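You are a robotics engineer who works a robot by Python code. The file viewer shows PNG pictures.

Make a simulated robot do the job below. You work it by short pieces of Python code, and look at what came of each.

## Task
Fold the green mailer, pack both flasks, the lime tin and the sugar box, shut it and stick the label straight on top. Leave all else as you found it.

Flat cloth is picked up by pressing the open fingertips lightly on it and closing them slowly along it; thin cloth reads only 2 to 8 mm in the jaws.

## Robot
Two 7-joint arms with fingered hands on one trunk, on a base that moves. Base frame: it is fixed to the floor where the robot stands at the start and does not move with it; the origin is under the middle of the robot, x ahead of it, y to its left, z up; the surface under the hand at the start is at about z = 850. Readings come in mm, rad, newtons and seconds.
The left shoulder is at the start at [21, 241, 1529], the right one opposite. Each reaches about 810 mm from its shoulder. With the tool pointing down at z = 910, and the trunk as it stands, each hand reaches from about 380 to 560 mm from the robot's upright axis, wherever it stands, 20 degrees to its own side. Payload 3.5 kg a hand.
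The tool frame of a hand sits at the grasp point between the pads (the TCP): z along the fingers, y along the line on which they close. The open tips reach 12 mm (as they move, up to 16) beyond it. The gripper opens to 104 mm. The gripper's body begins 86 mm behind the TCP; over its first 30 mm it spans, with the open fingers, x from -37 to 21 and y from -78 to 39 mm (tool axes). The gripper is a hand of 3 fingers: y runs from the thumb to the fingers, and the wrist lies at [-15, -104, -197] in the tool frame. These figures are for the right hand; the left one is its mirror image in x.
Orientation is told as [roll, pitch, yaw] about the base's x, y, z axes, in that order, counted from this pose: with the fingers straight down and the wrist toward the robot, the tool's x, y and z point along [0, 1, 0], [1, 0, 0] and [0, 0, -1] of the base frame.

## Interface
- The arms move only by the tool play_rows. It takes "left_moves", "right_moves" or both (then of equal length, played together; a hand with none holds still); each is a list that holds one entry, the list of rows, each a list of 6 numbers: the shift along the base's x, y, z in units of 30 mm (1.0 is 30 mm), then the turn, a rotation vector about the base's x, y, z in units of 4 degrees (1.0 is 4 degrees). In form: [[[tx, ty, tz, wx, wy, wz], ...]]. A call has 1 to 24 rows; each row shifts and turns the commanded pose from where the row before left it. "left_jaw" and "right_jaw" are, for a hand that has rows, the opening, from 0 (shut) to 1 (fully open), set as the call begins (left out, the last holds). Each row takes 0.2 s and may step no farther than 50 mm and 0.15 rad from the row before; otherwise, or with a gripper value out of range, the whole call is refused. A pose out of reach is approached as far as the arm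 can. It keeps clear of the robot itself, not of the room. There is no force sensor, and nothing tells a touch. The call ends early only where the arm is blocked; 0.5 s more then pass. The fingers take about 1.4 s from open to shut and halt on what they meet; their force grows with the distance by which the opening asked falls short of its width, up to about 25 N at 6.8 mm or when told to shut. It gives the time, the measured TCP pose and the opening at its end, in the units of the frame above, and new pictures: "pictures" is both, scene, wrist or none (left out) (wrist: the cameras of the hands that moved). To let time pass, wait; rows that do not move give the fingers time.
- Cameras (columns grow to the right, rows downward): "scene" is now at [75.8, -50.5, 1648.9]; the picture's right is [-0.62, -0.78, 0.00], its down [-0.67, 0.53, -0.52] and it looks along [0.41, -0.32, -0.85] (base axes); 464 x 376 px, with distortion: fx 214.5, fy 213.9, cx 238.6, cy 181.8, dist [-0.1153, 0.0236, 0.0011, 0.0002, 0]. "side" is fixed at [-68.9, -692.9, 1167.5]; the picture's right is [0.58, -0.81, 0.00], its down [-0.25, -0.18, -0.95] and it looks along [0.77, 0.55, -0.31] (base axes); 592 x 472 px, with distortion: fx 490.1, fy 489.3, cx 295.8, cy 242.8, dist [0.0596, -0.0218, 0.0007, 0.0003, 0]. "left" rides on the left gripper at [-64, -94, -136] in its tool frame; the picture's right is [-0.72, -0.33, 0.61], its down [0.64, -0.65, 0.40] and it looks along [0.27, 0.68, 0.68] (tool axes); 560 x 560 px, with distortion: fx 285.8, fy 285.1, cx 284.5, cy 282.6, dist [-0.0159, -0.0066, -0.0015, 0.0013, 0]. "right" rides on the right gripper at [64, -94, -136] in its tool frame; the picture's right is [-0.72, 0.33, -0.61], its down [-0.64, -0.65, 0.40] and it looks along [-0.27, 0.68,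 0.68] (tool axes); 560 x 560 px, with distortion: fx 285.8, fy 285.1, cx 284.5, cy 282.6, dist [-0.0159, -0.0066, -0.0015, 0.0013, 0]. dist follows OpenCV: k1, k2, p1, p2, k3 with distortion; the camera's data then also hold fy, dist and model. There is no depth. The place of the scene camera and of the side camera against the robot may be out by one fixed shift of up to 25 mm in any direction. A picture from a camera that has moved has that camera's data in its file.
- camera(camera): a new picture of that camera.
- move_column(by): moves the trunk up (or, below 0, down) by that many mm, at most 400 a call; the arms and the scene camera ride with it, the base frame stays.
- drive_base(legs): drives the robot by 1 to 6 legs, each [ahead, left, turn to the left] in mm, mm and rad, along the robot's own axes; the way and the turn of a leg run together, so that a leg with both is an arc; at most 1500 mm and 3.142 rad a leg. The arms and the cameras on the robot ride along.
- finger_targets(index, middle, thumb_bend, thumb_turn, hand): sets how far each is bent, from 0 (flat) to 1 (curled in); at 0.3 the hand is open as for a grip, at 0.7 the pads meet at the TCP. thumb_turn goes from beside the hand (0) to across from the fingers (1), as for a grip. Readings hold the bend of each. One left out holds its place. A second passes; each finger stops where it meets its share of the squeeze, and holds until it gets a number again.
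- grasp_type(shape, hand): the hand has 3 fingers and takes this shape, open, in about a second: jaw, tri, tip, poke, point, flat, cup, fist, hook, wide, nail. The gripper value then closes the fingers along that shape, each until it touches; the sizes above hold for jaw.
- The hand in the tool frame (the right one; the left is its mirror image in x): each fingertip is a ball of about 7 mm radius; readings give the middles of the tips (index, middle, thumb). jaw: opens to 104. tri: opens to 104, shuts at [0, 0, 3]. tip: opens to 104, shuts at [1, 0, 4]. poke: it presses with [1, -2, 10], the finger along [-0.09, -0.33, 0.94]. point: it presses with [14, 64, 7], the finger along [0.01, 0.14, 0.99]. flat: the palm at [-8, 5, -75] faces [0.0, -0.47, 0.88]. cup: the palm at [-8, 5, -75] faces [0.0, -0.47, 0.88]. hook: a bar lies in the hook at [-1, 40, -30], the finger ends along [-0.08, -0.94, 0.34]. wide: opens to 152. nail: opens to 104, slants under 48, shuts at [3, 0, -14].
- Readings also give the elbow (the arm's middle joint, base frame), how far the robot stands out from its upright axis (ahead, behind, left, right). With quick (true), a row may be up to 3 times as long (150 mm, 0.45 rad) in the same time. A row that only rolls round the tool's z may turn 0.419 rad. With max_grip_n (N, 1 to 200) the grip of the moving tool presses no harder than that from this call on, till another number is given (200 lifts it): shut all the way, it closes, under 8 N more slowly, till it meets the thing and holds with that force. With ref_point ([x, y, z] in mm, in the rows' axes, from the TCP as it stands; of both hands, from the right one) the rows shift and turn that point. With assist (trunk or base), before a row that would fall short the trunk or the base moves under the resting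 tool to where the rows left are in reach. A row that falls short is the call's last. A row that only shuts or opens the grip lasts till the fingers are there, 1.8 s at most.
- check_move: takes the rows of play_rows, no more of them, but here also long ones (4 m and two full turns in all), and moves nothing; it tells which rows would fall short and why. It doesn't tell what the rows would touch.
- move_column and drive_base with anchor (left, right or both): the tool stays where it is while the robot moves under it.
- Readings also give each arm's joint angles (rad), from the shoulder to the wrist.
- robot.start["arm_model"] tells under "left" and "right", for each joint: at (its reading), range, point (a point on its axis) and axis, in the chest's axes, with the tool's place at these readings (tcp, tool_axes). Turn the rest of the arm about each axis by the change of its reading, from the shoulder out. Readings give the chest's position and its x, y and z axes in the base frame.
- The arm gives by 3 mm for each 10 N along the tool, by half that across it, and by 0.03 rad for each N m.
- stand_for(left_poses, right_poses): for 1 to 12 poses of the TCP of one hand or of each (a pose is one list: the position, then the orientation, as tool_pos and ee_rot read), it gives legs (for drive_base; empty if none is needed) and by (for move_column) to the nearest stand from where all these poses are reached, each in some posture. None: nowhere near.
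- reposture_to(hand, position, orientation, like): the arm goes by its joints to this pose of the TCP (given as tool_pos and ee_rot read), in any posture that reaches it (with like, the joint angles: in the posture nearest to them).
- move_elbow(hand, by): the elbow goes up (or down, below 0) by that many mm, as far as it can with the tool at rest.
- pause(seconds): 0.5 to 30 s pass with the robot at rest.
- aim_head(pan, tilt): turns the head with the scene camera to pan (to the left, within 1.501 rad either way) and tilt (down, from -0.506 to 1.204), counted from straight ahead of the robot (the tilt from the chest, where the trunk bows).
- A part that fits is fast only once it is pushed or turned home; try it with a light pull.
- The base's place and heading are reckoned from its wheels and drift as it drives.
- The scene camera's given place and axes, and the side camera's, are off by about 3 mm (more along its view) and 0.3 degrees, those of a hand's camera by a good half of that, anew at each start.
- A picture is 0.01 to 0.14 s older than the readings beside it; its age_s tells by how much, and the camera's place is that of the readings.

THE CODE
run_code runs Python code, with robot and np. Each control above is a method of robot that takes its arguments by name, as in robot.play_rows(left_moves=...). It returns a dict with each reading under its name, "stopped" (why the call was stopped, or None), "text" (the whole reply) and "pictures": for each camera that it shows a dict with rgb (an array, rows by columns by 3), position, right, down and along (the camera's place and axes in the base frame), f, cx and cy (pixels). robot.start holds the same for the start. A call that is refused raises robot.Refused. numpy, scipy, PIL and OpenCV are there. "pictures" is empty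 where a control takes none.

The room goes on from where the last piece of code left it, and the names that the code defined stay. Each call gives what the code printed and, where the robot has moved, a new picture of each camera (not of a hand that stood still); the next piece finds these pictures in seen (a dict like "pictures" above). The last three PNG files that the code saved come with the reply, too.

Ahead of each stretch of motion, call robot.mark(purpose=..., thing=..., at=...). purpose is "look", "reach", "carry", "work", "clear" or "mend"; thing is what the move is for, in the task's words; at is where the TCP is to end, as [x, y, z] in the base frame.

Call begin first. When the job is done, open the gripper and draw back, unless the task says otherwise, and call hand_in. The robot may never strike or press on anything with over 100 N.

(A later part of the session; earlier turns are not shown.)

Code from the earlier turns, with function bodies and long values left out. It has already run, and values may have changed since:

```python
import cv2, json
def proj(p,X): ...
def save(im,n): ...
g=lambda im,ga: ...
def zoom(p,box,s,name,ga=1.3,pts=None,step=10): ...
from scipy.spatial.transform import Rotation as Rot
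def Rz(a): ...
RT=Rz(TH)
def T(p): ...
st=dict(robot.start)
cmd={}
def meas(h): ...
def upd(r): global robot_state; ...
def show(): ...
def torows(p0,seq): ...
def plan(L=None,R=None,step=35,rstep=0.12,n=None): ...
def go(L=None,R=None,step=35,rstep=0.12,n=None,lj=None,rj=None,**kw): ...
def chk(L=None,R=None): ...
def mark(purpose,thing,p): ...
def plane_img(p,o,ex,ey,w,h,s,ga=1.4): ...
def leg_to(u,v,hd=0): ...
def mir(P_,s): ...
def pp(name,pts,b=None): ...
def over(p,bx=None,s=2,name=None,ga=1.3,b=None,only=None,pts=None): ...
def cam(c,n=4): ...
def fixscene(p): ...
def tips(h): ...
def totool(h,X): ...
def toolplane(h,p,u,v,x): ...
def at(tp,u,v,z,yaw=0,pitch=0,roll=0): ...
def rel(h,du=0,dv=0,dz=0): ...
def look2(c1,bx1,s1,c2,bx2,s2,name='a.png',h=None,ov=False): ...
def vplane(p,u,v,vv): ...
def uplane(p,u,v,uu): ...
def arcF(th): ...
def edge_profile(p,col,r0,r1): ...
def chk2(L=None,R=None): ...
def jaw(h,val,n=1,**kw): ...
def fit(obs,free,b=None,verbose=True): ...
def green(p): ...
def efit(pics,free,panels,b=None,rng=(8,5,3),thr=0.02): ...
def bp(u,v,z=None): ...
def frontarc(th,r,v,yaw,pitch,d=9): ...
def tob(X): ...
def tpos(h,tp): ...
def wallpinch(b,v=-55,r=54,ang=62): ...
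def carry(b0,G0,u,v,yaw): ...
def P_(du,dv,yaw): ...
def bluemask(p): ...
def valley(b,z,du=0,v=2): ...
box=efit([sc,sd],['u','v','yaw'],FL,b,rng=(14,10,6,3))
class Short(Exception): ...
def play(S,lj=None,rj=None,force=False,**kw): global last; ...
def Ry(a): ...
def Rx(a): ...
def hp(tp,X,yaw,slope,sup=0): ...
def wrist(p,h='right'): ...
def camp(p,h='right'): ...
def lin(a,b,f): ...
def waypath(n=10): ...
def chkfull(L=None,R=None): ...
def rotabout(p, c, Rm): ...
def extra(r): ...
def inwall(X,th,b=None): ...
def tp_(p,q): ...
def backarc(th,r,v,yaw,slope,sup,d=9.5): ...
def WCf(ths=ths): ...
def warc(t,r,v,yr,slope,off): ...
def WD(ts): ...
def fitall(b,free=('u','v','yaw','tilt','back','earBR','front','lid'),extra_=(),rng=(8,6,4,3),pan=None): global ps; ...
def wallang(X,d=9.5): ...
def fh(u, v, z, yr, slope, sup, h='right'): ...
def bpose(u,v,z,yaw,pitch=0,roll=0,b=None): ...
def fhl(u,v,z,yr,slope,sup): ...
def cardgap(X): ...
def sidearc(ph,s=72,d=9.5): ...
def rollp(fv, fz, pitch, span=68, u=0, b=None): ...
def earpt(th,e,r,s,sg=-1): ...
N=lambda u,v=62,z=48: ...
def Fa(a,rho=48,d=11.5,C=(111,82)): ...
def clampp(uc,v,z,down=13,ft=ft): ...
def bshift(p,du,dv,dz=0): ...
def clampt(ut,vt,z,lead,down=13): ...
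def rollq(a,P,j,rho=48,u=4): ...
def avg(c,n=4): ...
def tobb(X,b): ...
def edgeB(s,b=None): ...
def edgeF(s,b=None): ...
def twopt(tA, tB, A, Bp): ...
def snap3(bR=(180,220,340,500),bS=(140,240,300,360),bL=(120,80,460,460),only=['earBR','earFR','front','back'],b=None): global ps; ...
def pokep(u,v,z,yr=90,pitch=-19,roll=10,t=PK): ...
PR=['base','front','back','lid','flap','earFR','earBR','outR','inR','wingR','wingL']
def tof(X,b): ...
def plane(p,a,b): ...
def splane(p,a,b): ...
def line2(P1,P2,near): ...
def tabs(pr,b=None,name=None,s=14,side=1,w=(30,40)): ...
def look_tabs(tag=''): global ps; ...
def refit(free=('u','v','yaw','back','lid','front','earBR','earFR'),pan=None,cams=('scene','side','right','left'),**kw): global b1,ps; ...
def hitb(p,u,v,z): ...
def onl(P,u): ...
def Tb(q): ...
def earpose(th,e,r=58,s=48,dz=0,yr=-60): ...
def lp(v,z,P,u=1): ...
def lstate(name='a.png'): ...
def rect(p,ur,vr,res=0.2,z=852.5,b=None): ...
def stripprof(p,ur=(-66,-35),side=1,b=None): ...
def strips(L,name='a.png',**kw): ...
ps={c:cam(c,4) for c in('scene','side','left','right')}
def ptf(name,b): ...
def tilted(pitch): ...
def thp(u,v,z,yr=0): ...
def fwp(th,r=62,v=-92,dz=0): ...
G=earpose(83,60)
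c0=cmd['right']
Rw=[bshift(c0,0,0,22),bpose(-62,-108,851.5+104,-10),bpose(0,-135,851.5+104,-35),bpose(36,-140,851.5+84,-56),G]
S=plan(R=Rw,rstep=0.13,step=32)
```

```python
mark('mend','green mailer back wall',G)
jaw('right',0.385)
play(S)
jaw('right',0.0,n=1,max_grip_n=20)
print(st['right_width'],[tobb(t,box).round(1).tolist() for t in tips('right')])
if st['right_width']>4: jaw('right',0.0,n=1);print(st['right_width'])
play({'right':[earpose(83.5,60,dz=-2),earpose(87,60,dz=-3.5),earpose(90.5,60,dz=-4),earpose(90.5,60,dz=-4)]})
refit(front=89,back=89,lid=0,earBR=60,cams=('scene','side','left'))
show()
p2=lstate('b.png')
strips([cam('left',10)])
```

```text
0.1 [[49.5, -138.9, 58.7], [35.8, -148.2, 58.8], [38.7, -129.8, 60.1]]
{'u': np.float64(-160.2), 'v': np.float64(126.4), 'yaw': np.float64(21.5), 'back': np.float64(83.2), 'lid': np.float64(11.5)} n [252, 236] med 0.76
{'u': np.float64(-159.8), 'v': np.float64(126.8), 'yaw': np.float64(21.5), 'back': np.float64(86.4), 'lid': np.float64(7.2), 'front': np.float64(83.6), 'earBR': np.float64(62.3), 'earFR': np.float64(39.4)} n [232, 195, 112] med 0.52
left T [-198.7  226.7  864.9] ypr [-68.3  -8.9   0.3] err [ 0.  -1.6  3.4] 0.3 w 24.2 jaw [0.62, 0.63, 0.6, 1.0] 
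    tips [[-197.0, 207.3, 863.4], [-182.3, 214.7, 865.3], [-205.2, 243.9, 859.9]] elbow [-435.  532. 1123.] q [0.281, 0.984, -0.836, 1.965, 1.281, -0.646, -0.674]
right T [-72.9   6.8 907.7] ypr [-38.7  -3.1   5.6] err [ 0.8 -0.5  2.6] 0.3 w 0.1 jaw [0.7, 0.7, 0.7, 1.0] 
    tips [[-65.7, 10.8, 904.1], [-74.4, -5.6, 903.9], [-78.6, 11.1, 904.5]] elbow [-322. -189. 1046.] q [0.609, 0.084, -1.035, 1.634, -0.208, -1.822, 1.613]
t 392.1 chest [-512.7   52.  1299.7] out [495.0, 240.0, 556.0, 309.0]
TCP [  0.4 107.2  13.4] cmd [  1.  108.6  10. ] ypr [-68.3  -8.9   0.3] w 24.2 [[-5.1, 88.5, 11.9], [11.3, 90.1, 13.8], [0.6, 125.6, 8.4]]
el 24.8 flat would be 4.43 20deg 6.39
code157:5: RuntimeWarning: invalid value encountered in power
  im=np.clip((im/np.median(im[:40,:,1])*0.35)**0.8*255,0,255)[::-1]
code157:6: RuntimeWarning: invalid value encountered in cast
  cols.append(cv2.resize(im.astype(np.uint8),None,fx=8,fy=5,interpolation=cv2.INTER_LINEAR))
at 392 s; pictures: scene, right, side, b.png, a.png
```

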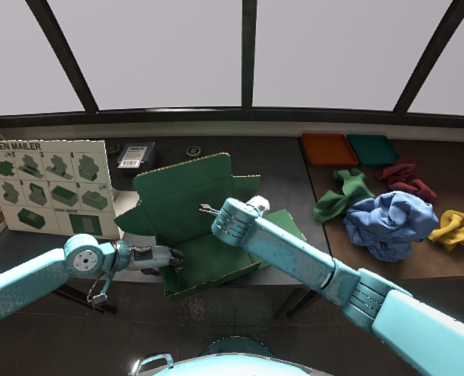

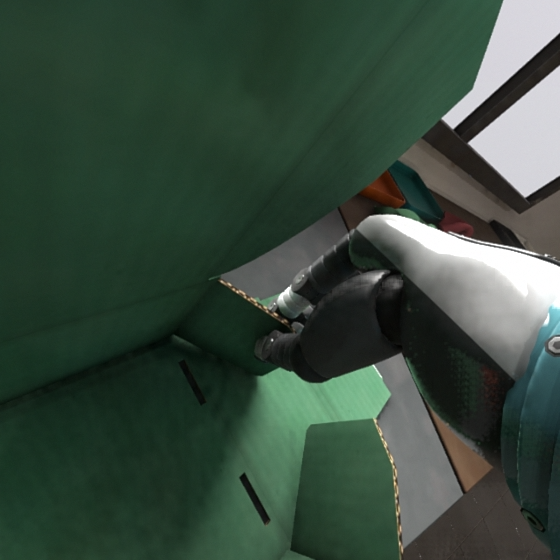

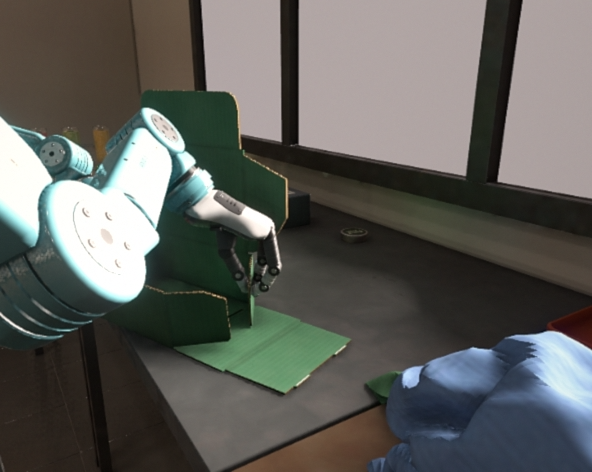

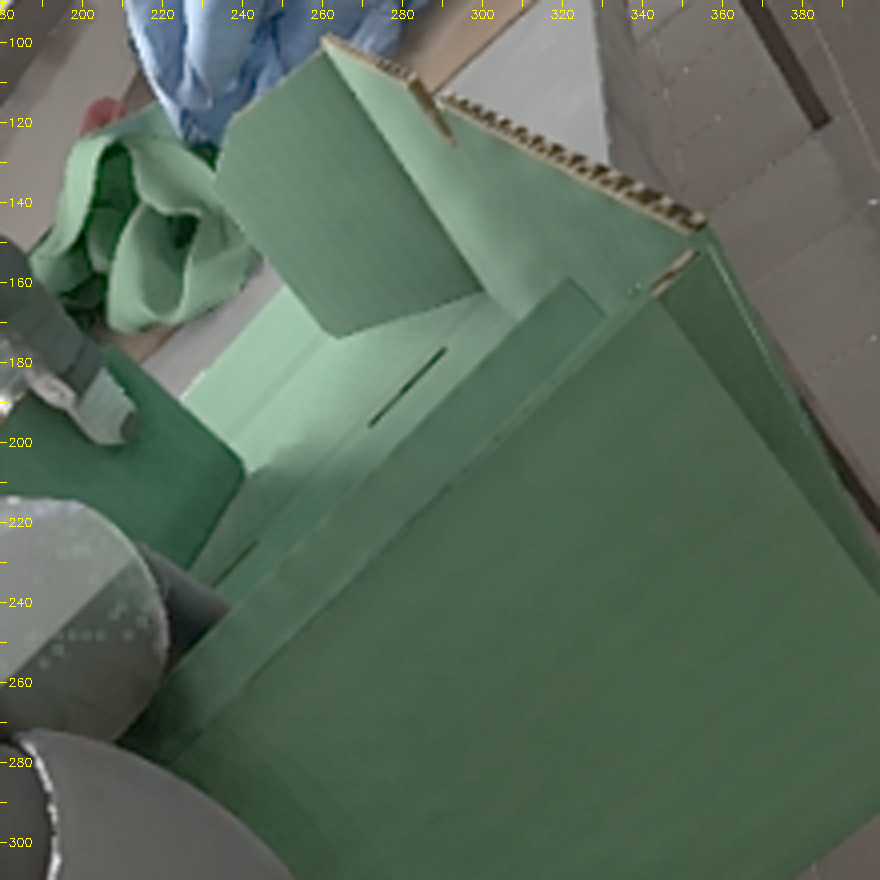

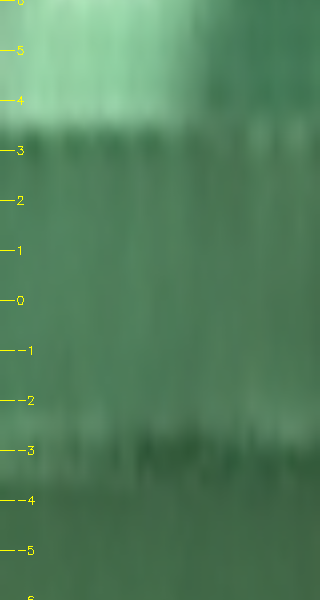

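```python
def toolrect(p,h,x,yr=(-90,70),zr=(-125,20),res=0.2):
    P,Rm=meas(h);ys=np.arange(*yr,res);zs=np.arange(*zr,res);Y,Z=np.meshgrid(ys,zs)
    Q=np.c_[np.full(Y.size,x),Y.ravel(),Z.ravel()]@Rm.T+P
    uv=proj(p,Q).astype(np.float32)
    im=cv2.remap(p['rgb'].astype(np.float32),uv[:,0].reshape(Y.shape),uv[:,1].reshape(Y.shape),cv2.INTER_CUBIC)
    im=(np.clip(im/255,0,1)**0.5*255).astype(np.uint8).copy()
    for y in range(-(-yr[0]//10)*10,yr[1],10):
        for z in range(-(-zr[0]//10)*10,zr[1],10): cv2.circle(im,(int((y-yr[0])/res),int((z-zr[0])/res)),1,(255,255,0),-1)
        cv2.putText(im,str(y),(int((y-yr[0])/res)-10,12),0,0.4,(255,255,0),1)
    for z in range(-(-zr[0]//10)*10,zr[1],10): cv2.putText(im,str(z),(2,int((z-zr[0])/res)+4),0,0.4,(255,255,0),1)
    f=lambda y,z:(int((y-yr[0])/res),int((z-zr[0])/res))
    cv2.line(im,f(5-30*.88,-75-30*.47),f(5+30*.88,-75+30*.47),(255,0,255),1)
    for t in st[h+'_fingertips']: cv2.circle(im,f(t[1],t[2]),int(7/res),(255,0,255),1)
    d=(P-np.array(p['position']));print(h,'view dir in tool',(Rm.T@d/np.linalg.norm(d)).round(2))
    return im
sd=cam('side',16);lf=cam('left',8)
save(np.hstack([toolrect(sd,'right',-14),toolrect(lf,'right',8)]),'a.png')
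```

```text
right view dir in tool [ 0.86 -0.21  0.46]
right view dir in tool [-0.27  0.94  0.22]
at 392 s; pictures: a.png
```

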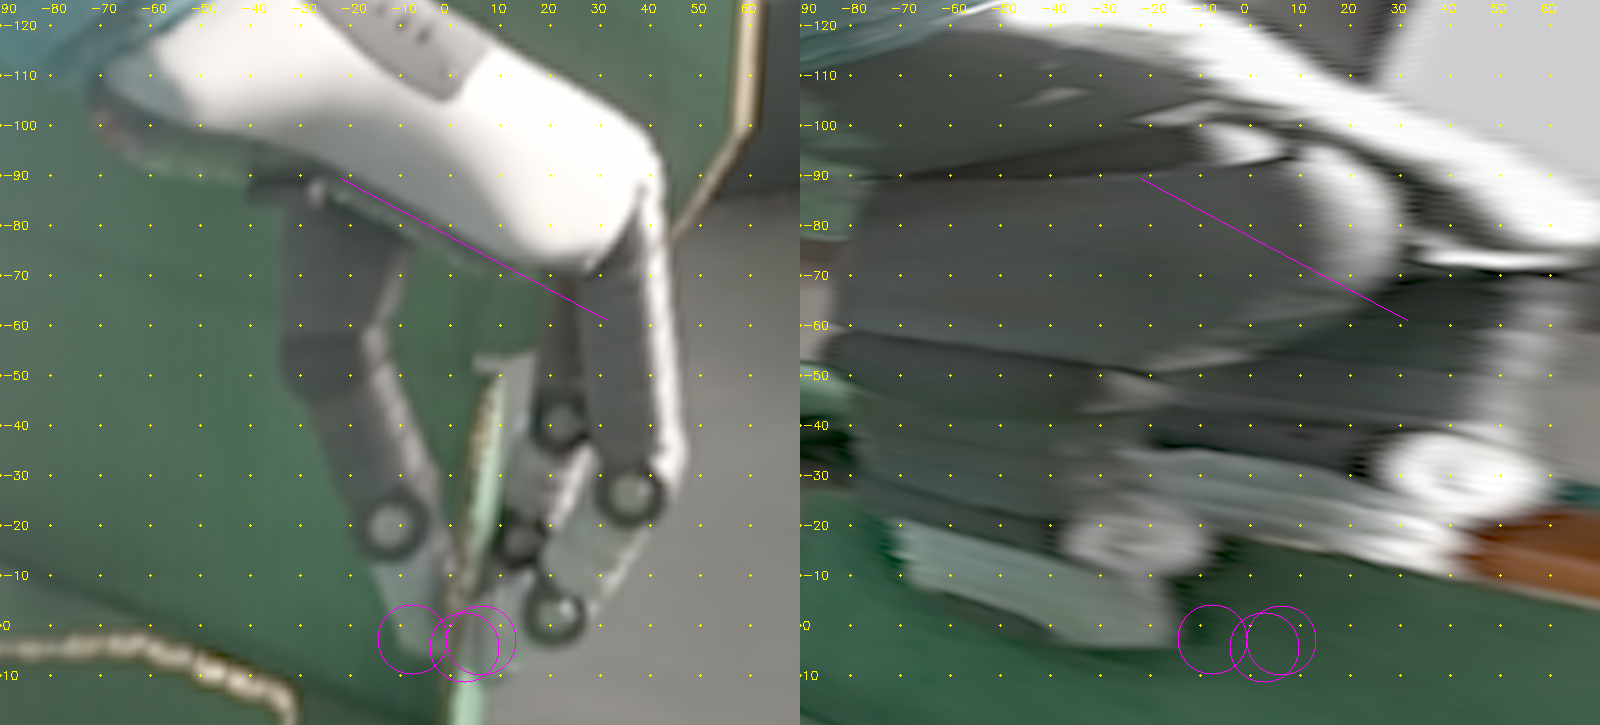

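```python
import inspect
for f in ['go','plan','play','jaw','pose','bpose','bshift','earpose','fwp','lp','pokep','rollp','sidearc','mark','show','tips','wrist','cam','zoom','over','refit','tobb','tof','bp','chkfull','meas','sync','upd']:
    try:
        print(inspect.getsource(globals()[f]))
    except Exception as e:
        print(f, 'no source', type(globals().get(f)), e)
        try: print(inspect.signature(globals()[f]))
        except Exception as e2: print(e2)
print(box)
show()
```

```text
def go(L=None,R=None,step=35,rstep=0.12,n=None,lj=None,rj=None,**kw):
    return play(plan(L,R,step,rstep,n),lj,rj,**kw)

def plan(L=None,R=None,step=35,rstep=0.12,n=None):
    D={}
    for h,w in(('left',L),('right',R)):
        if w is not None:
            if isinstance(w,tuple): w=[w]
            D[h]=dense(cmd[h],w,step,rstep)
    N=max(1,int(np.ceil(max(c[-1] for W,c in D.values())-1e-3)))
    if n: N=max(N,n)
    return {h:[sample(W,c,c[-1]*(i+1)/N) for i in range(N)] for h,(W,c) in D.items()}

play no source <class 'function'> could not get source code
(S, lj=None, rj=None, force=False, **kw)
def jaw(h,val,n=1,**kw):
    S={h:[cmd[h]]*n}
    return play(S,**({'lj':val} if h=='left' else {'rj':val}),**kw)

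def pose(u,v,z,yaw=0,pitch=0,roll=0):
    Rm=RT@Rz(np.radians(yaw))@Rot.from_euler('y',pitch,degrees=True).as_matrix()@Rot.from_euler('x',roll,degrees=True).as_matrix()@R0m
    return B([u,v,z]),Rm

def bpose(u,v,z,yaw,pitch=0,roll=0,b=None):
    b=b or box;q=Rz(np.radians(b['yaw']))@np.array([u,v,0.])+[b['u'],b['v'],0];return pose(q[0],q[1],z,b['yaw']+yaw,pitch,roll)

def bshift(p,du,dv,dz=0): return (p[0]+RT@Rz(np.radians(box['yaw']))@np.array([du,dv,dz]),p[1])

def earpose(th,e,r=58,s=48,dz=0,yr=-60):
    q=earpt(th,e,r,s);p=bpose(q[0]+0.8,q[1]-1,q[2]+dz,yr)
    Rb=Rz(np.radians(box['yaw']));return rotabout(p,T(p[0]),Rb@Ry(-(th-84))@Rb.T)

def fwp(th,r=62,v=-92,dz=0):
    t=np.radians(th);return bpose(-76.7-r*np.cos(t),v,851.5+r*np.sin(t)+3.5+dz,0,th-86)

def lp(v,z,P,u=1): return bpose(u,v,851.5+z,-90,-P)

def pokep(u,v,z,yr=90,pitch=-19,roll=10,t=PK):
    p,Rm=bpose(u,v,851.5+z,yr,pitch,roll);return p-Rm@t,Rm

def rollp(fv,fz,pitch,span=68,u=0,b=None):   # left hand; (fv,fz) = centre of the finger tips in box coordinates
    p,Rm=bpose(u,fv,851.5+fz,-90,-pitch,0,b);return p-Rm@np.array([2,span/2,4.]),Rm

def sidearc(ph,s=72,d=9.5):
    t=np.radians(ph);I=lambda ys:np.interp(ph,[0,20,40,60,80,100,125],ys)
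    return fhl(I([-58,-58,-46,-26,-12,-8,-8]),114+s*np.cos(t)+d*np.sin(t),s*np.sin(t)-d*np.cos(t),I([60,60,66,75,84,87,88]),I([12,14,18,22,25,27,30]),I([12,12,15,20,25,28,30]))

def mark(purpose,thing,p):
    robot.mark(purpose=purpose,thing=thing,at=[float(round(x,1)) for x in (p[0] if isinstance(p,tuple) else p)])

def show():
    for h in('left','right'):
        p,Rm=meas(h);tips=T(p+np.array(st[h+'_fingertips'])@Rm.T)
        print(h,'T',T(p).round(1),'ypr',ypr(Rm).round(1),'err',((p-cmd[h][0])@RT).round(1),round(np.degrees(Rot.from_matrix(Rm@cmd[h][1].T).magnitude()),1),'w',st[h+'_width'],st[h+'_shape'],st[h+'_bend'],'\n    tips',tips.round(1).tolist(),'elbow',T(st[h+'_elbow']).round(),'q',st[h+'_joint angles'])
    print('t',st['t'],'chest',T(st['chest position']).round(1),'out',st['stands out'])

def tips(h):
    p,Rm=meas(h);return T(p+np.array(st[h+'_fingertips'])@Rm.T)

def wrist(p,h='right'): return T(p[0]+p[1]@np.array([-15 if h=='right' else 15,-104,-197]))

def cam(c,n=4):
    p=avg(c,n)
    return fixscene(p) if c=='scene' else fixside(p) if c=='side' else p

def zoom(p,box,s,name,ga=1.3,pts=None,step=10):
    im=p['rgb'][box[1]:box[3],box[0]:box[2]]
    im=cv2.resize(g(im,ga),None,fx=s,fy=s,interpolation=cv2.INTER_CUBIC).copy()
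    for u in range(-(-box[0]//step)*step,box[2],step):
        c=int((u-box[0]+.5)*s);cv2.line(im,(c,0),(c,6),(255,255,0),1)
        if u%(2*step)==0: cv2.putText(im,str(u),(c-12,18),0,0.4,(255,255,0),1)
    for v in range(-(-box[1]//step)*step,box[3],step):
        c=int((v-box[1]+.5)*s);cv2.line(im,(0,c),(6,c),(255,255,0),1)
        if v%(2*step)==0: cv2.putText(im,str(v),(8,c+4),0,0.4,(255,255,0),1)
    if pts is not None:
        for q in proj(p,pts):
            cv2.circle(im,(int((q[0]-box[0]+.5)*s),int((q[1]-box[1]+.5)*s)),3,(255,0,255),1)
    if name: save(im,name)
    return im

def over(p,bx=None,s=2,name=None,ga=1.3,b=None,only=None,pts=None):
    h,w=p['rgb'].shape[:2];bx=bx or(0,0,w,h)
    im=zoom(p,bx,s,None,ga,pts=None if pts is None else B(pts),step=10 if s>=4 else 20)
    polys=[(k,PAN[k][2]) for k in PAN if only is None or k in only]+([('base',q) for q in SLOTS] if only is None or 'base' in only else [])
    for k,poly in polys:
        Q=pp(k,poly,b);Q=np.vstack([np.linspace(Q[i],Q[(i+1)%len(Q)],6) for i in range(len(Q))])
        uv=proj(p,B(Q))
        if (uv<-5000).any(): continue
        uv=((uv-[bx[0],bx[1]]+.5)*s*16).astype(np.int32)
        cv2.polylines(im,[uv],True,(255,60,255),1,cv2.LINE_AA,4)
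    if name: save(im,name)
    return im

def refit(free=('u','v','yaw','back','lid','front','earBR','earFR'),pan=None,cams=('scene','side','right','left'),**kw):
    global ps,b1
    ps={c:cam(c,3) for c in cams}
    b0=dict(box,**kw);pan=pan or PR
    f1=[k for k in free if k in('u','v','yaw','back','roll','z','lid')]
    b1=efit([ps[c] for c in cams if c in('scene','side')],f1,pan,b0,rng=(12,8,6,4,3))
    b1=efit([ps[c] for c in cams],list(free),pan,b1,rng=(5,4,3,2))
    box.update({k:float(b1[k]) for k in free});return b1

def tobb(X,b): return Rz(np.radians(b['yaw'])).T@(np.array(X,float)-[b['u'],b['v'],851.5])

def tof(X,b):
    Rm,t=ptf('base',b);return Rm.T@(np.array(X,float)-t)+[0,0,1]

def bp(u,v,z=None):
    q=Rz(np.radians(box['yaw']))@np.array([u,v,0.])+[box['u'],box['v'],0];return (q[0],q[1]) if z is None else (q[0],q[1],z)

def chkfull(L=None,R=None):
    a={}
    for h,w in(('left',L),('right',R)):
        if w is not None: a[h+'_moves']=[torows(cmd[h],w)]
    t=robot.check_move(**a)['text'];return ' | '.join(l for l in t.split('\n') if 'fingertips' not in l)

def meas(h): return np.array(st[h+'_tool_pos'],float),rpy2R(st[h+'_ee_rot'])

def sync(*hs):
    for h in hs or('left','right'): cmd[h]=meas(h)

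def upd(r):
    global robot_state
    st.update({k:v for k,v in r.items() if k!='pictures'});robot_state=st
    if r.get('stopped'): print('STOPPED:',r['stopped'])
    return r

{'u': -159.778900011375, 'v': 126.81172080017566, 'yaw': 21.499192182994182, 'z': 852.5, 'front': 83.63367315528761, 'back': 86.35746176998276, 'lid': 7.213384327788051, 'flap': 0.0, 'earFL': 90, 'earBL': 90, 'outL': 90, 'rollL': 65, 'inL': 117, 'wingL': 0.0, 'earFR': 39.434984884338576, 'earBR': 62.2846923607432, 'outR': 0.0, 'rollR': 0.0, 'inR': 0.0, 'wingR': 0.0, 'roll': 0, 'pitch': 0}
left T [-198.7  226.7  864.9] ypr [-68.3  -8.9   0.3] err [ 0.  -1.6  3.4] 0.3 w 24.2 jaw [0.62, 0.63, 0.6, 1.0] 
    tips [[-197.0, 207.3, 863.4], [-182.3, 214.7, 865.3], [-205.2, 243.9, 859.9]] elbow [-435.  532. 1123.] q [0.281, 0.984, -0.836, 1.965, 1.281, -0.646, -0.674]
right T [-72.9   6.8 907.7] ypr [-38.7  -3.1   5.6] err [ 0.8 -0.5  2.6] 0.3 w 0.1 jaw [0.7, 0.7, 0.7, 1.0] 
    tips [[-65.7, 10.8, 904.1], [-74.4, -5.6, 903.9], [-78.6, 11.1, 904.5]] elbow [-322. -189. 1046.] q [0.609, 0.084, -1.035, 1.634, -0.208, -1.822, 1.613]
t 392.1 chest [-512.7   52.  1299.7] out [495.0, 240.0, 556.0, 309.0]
at 392 s; pictures: none, as the robot has not moved
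```

```python
ps={c:cam(c,3) for c in ('scene','side','left','right')}
import PIL.Image as PI
a=cv2.resize(g(ps['scene']['rgb'],1.3),None,fx=2.2,fy=2.2,interpolation=cv2.INTER_CUBIC);save(a,'a.png')
b=cv2.resize(g(ps['side']['rgb'],1.3),None,fx=2,fy=2,interpolation=cv2.INTER_CUBIC);save(b,'b.png')
c=np.hstack([g(ps['left']['rgb'],1.3),g(ps['right']['rgb'],1.3)]);c=cv2.resize(c,None,fx=1.5,fy=1.5,interpolation=cv2.INTER_CUBIC);save(c,'c.png')
```

```text
at 392 s; pictures: a.png, b.png, c.png
```

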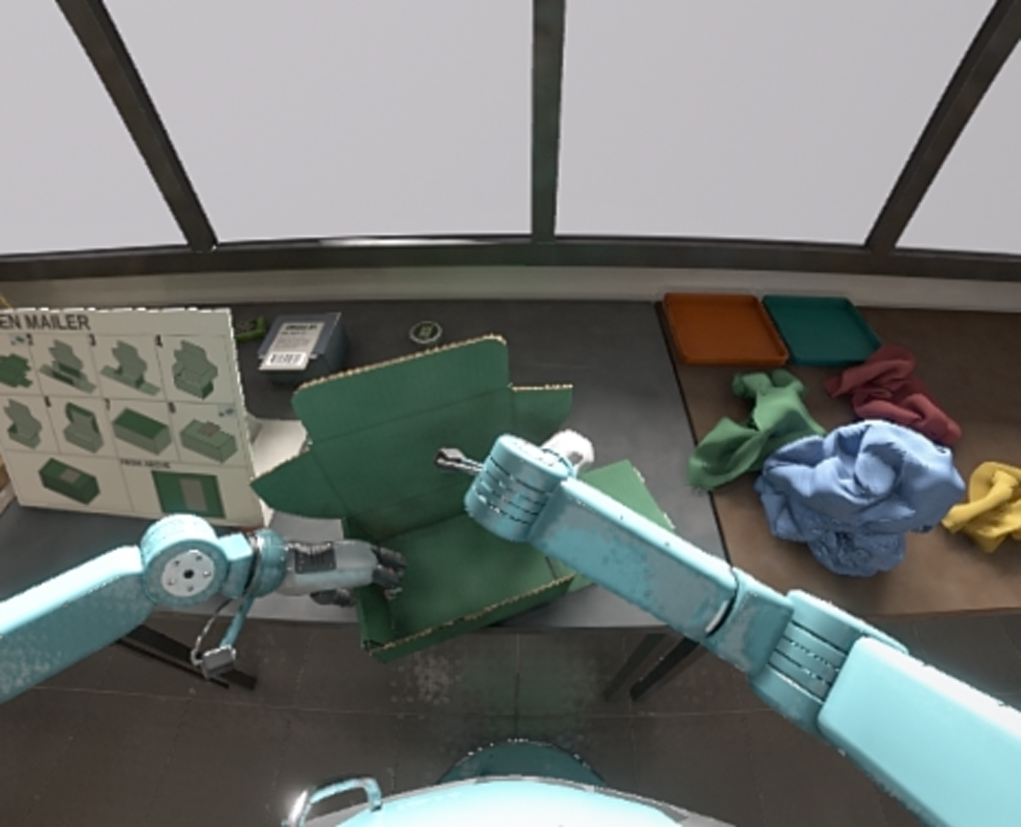

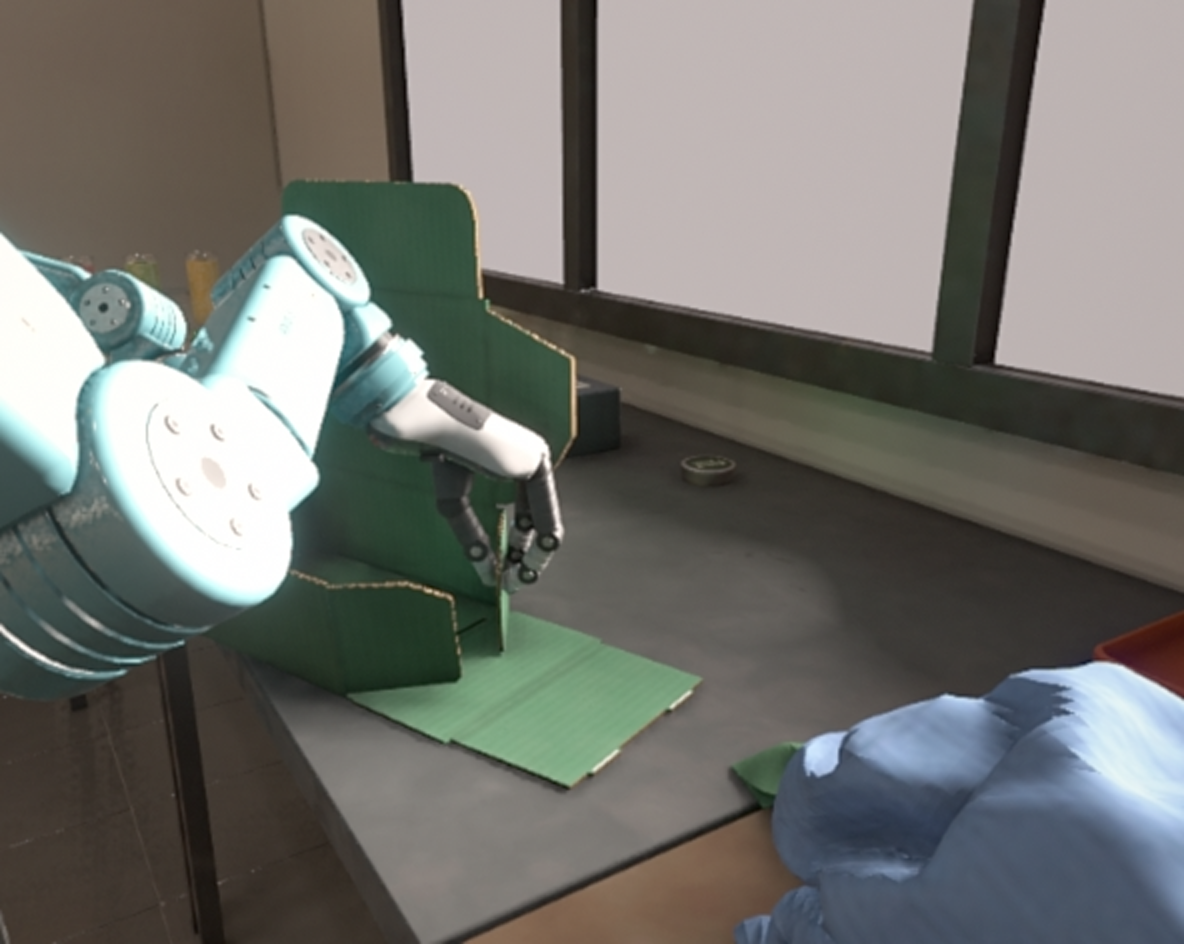

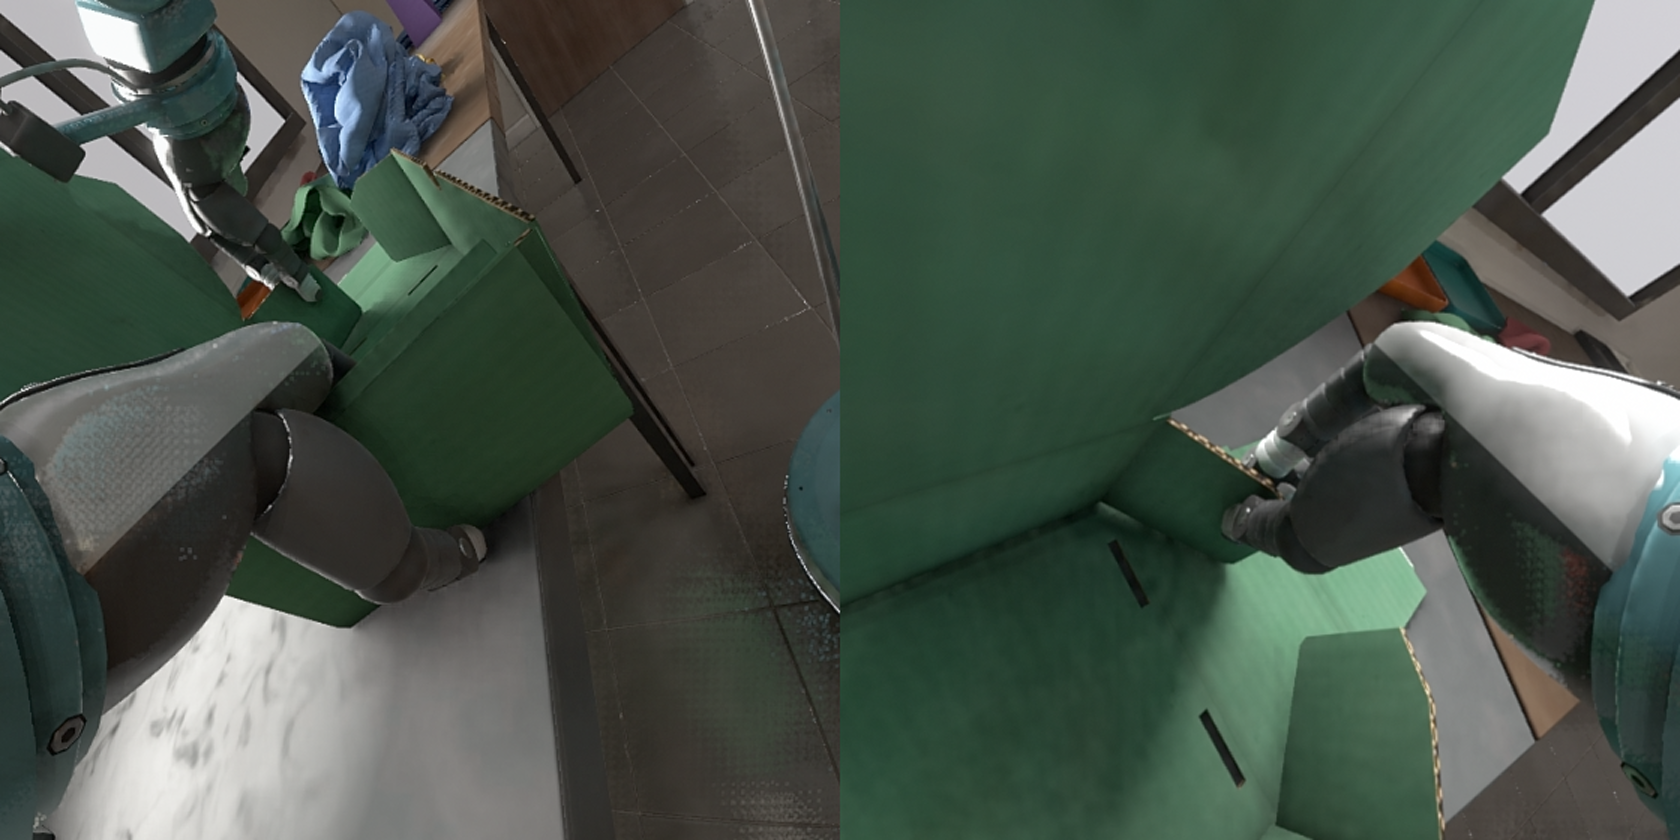

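```python
def hs(h='left'):
    p,Rm=meas(h)
    print(h,'TCP box',tobb(T(p),box).round(1),'err',((p-cmd[h][0])@RT@Rz(np.radians(box['yaw']))).round(1),'ang',round(np.degrees(Rot.from_matrix(Rm@cmd[h][1].T).magnitude()),1),'bend',st[h+'_bend'],'w',st[h+'_width'])
    print('   tips box',[tobb(t,box).round(1).tolist() for t in tips(h)],'tool',st[h+'_fingertips'])
hs()
p=lp(107.2,22.5,9)
mark('work','inner wall of the green mailer',p)
go(L=p,n=2)
hs()
r=upd(robot.finger_targets(hand='left',index=0.66,middle=0.66,thumb_bend=0.0,thumb_turn=0.7))
hs()
```

```text
left TCP box [  0.4 107.2  13.4] err [-0.6 -1.5  3.4] ang 0.3 bend [0.62, 0.63, 0.6, 1.0] w 24.2
   tips box [[-5.1, 88.5, 11.9], [11.3, 90.1, 13.8], [0.6, 125.6, 8.4]] tool [[-5.6, 18.2, 4.4], [10.8, 17.0, 2.3], [0.3, -19.0, 2.1]]
left TCP box [  2.2 105.3  21. ] err [ 1.2 -1.9 -1.5] ang 0.3 bend [0.62, 0.62, 0.62, 1.0] w 20.9
   tips box [[-3.3, 86.6, 19.5], [12.9, 87.1, 19.8], [3.2, 124.1, 13.9]] tool [[-5.6, 18.2, 4.4], [10.6, 17.8, 4.1], [1.0, -19.7, 4.1]]
left TCP box [  1.3 106.9  20.9] err [ 0.3 -0.3 -1.6] ang 0.4 bend [0.63, 0.67, 0.07, 0.76] w 84.5
   tips box [[-3.2, 90.3, 20.0], [11.5, 96.4, 16.9], [-35.9, 183.7, 19.6]] tool [[-4.6, 16.2, 3.5], [10.1, 9.8, 5.6], [-36.7, -76.3, -10.9]]
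at 394 s; pictures: scene, left, side
```

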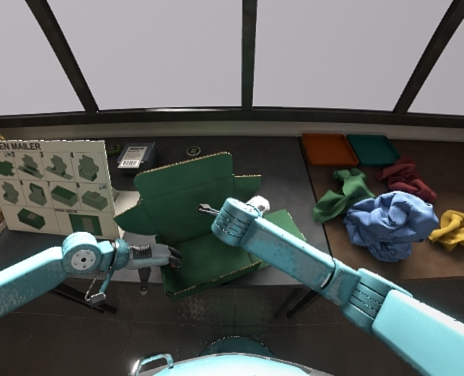

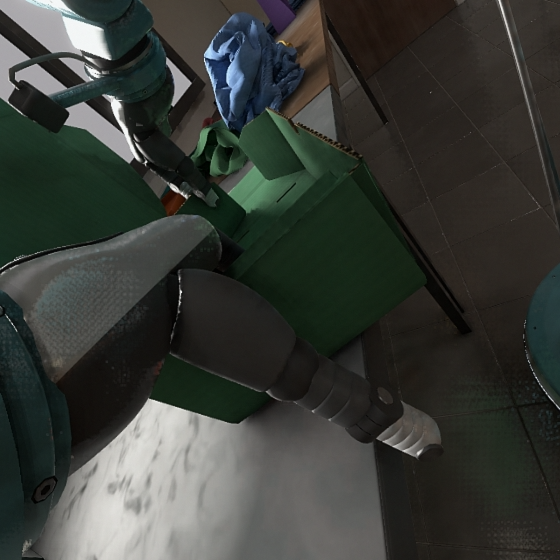

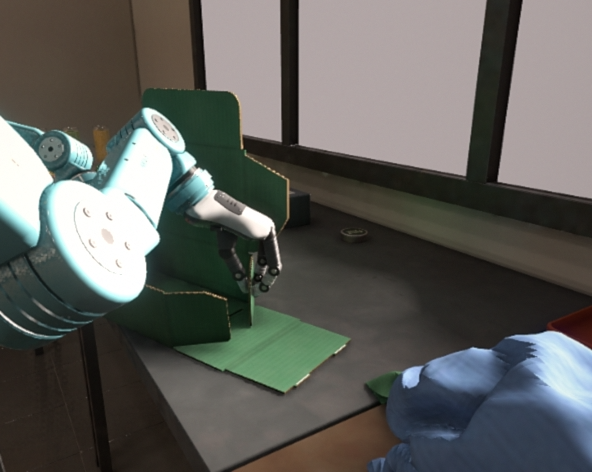

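```python
print(PR)
b_=refit(free=('u','v','yaw','front','back','lid','roll'),cams=('scene','side','right','left'))
print({k:round(float(v),1) for k,v in box.items()})
over(ps['left'],(150,90,480,460),3,'a.png')
over(ps['scene'],(100,140,330,320),4,'b.png')
hs();hs('right')
```

```text
['base', 'front', 'back', 'lid', 'flap', 'earFR', 'earBR', 'outR', 'inR', 'wingR', 'wingL']
{'u': np.float64(-158.4), 'v': np.float64(125.3), 'yaw': np.float64(21.0), 'back': np.float64(83.9), 'lid': np.float64(10.0), 'roll': np.float64(-0.4)} n [254, 235] med 0.52
{'u': np.float64(-158.9), 'v': np.float64(127.0), 'yaw': np.float64(21.2), 'front': np.float64(83.0), 'back': np.float64(86.9), 'lid': np.float64(6.1), 'roll': np.float64(-0.1)} n [234, 190, 34, 106] med 0.48
{'u': -158.9, 'v': 127.0, 'yaw': 21.2, 'z': 852.5, 'front': 83.0, 'back': 86.9, 'lid': 6.1, 'flap': 0.0, 'earFL': 90.0, 'earBL': 90.0, 'outL': 90.0, 'rollL': 65.0, 'inL': 117.0, 'wingL': 0.0, 'earFR': 39.4, 'earBR': 62.3, 'outR': 0.0, 'rollR': 0.0, 'inR': 0.0, 'wingR': 0.0, 'roll': -0.1, 'pitch': 0.0}
left TCP box [ -0.2 107.   20.9] err [ 0.3 -0.3 -1.6] ang 0.4 bend [0.63, 0.67, 0.07, 0.76] w 84.5
   tips box [[-4.6, 90.4, 20.0], [10.1, 96.6, 16.9], [-37.7, 183.6, 19.6]] tool [[-4.6, 16.2, 3.5], [10.1, 9.8, 5.6], [-36.7, -76.3, -10.9]]
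right TCP box [  37.3 -143.2   56. ] err [ 1.  -0.8  2.4] ang 0.3 bend [0.7, 0.7, 0.7, 1.0] w 0.1
   tips box [[45.4, -142.0, 52.4], [31.3, -154.2, 52.2], [33.4, -137.0, 52.8]] tool [[7.2, 2.9, 4.5], [-11.0, 6.3, 3.1], [-0.5, -7.4, 2.8]]
at 394 s; pictures: a.png, b.png
```

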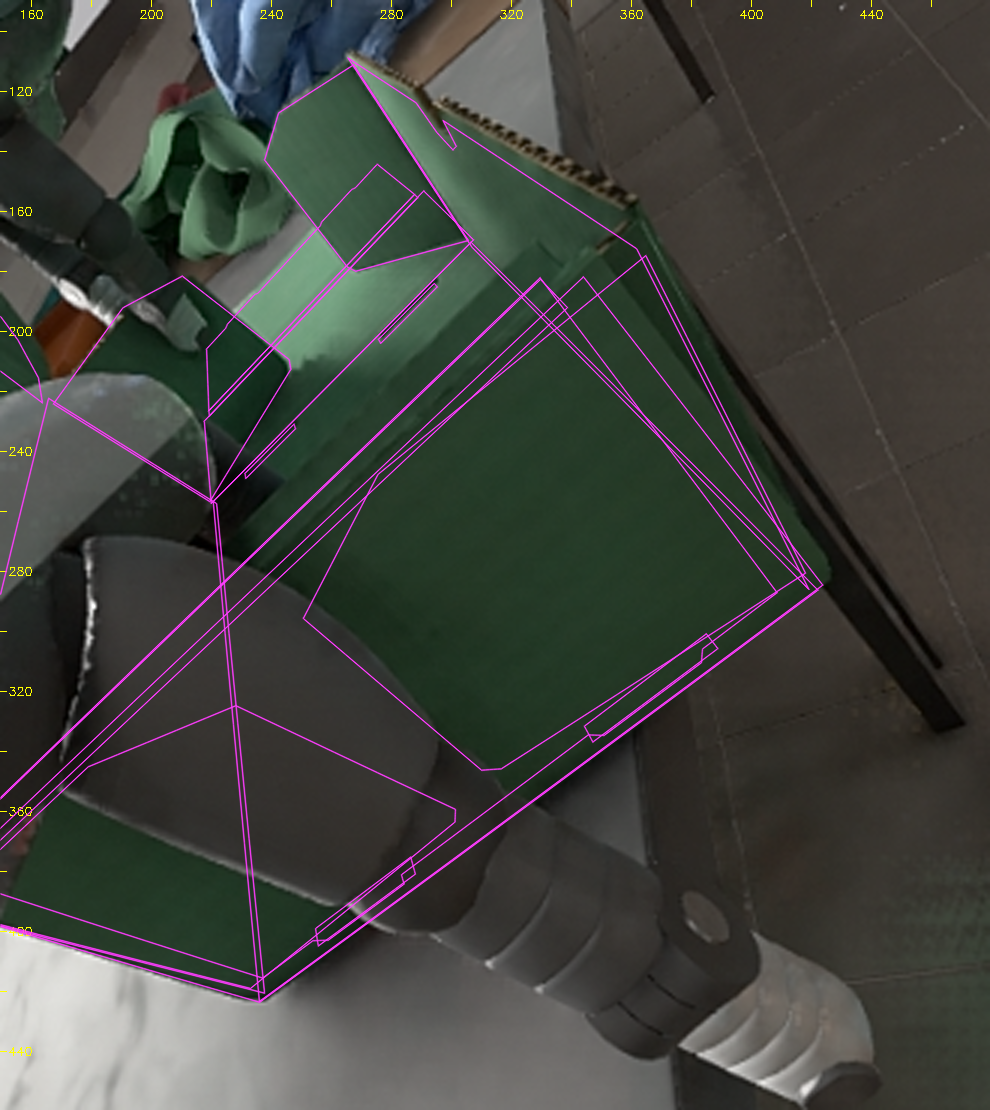

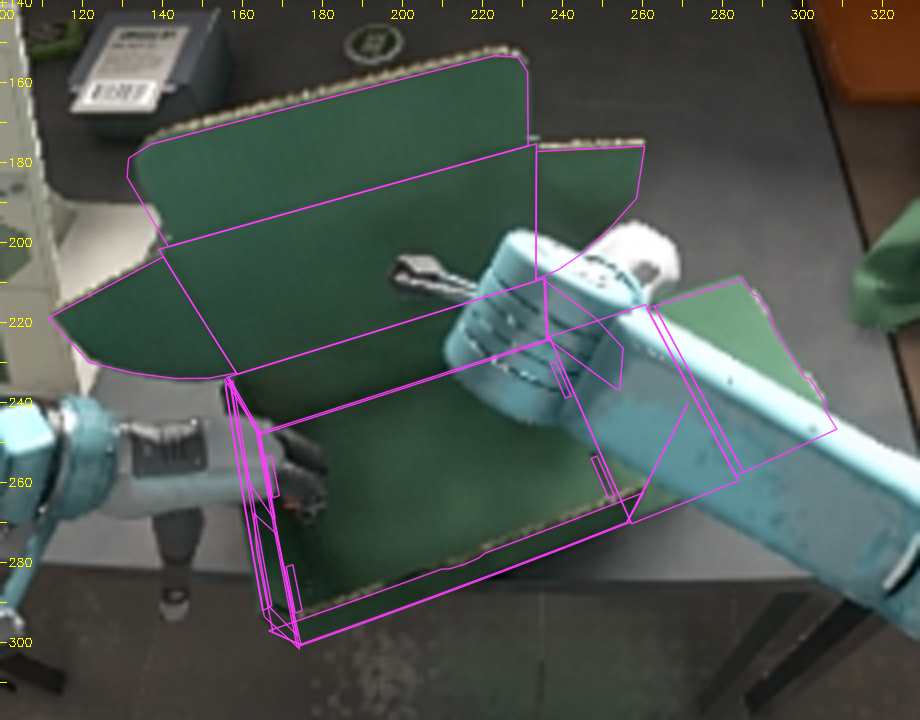

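```python
def palmp(P,dz=0,rv=110,rz=84.5,ty=10,u=-2,side=1):
    tz=-75+(ty-5)*0.47/0.88
    t=np.radians(P);Y=np.array([-np.cos(t),np.sin(t)]);Z=np.array([-np.sin(t),-np.cos(t)])
    q=np.array([rv,rz+dz])-ty*Y-tz*Z
    return bpose(u,side*q[0],851.5+q[1],-90*side,-P)
W=[palmp(16,5),palmp(24,1.5)]
print(chkfull(L=W))
mark('work','inner wall of the green mailer',W[-1])
go(L=W,n=4)
hs()
r=upd(robot.finger_targets(hand='left',index=0.74,middle=0.74))
hs()
```

```text
every row is in reach
left TCP box [-1.8 88.9 15.9] err [ 0.2 -0.8  0. ] ang 0.3 bend [0.66, 0.67, 0.0, 0.68] w 87.1
   tips box [[-7.7, 76.5, 17.1], [8.3, 77.6, 14.8], [-47.0, 167.9, 0.1]] tool [[-5.9, 11.8, 3.9], [10.1, 9.8, 5.6], [-45.6, -78.5, -17.5]]
left TCP box [-2.2 88.7 15.8] err [-0.2 -1.  -0.1] ang 0.3 bend [0.74, 0.73, 0.0, 0.68] w 74.1
   tips box [[-7.8, 90.0, 15.8], [7.6, 85.6, 20.2], [-47.4, 167.8, 0.1]] tool [[-5.6, -1.2, -0.5], [9.8, 4.6, -2.8], [-45.6, -78.5, -17.5]]
at 397 s; pictures: scene, left, side
```

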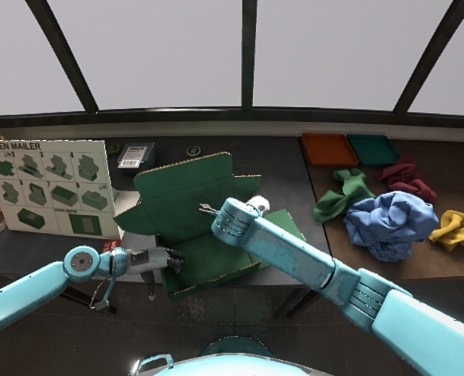

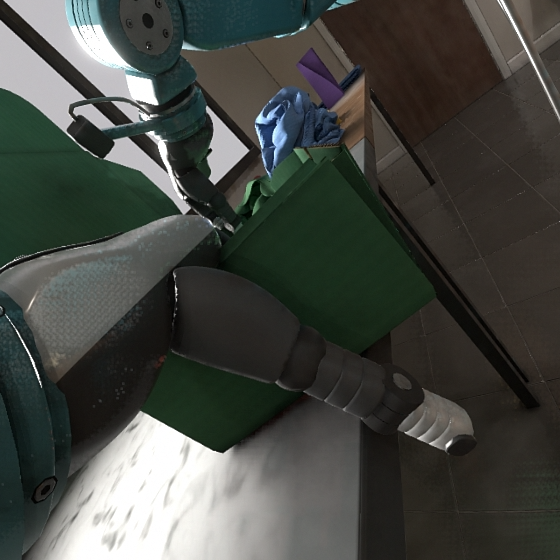

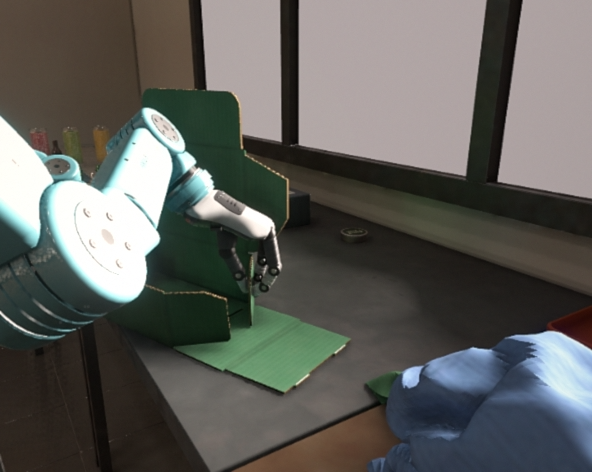

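```python
r=upd(robot.finger_targets(hand='left',index=0.775,middle=0.785))
hs()
p=palmp(24,-4.5)
go(L=p,n=2)
hs()
pl=cam('left',3)
over(pl,(150,90,480,460),3,'a.png',only=['base','front','outL','rollL','inL'])
```

```text
left TCP box [-2.  88.8 15.8] err [ 0.  -0.9 -0.1] ang 0.4 bend [0.77, 0.77, 0.0, 0.68] w 67.2
   tips box [[-6.8, 99.9, 20.2], [7.8, 97.0, 22.3], [-47.2, 167.9, 0.2]] tool [[-4.9, -8.4, -8.5], [9.8, -4.9, -9.3], [-45.6, -78.5, -17.5]]
left TCP box [-2.8 88.1 10.8] err [-0.8 -1.6  0.9] ang 0.4 bend [0.78, 0.79, 0.0, 0.69] w 65.5
   tips box [[-7.8, 101.5, 16.0], [8.0, 103.1, 20.2], [-48.0, 167.2, -4.8]] tool [[-5.1, -10.2, -10.2], [10.7, -10.0, -14.7], [-45.6, -78.5, -17.5]]
at 399 s; pictures: scene, left, side, a.png
```

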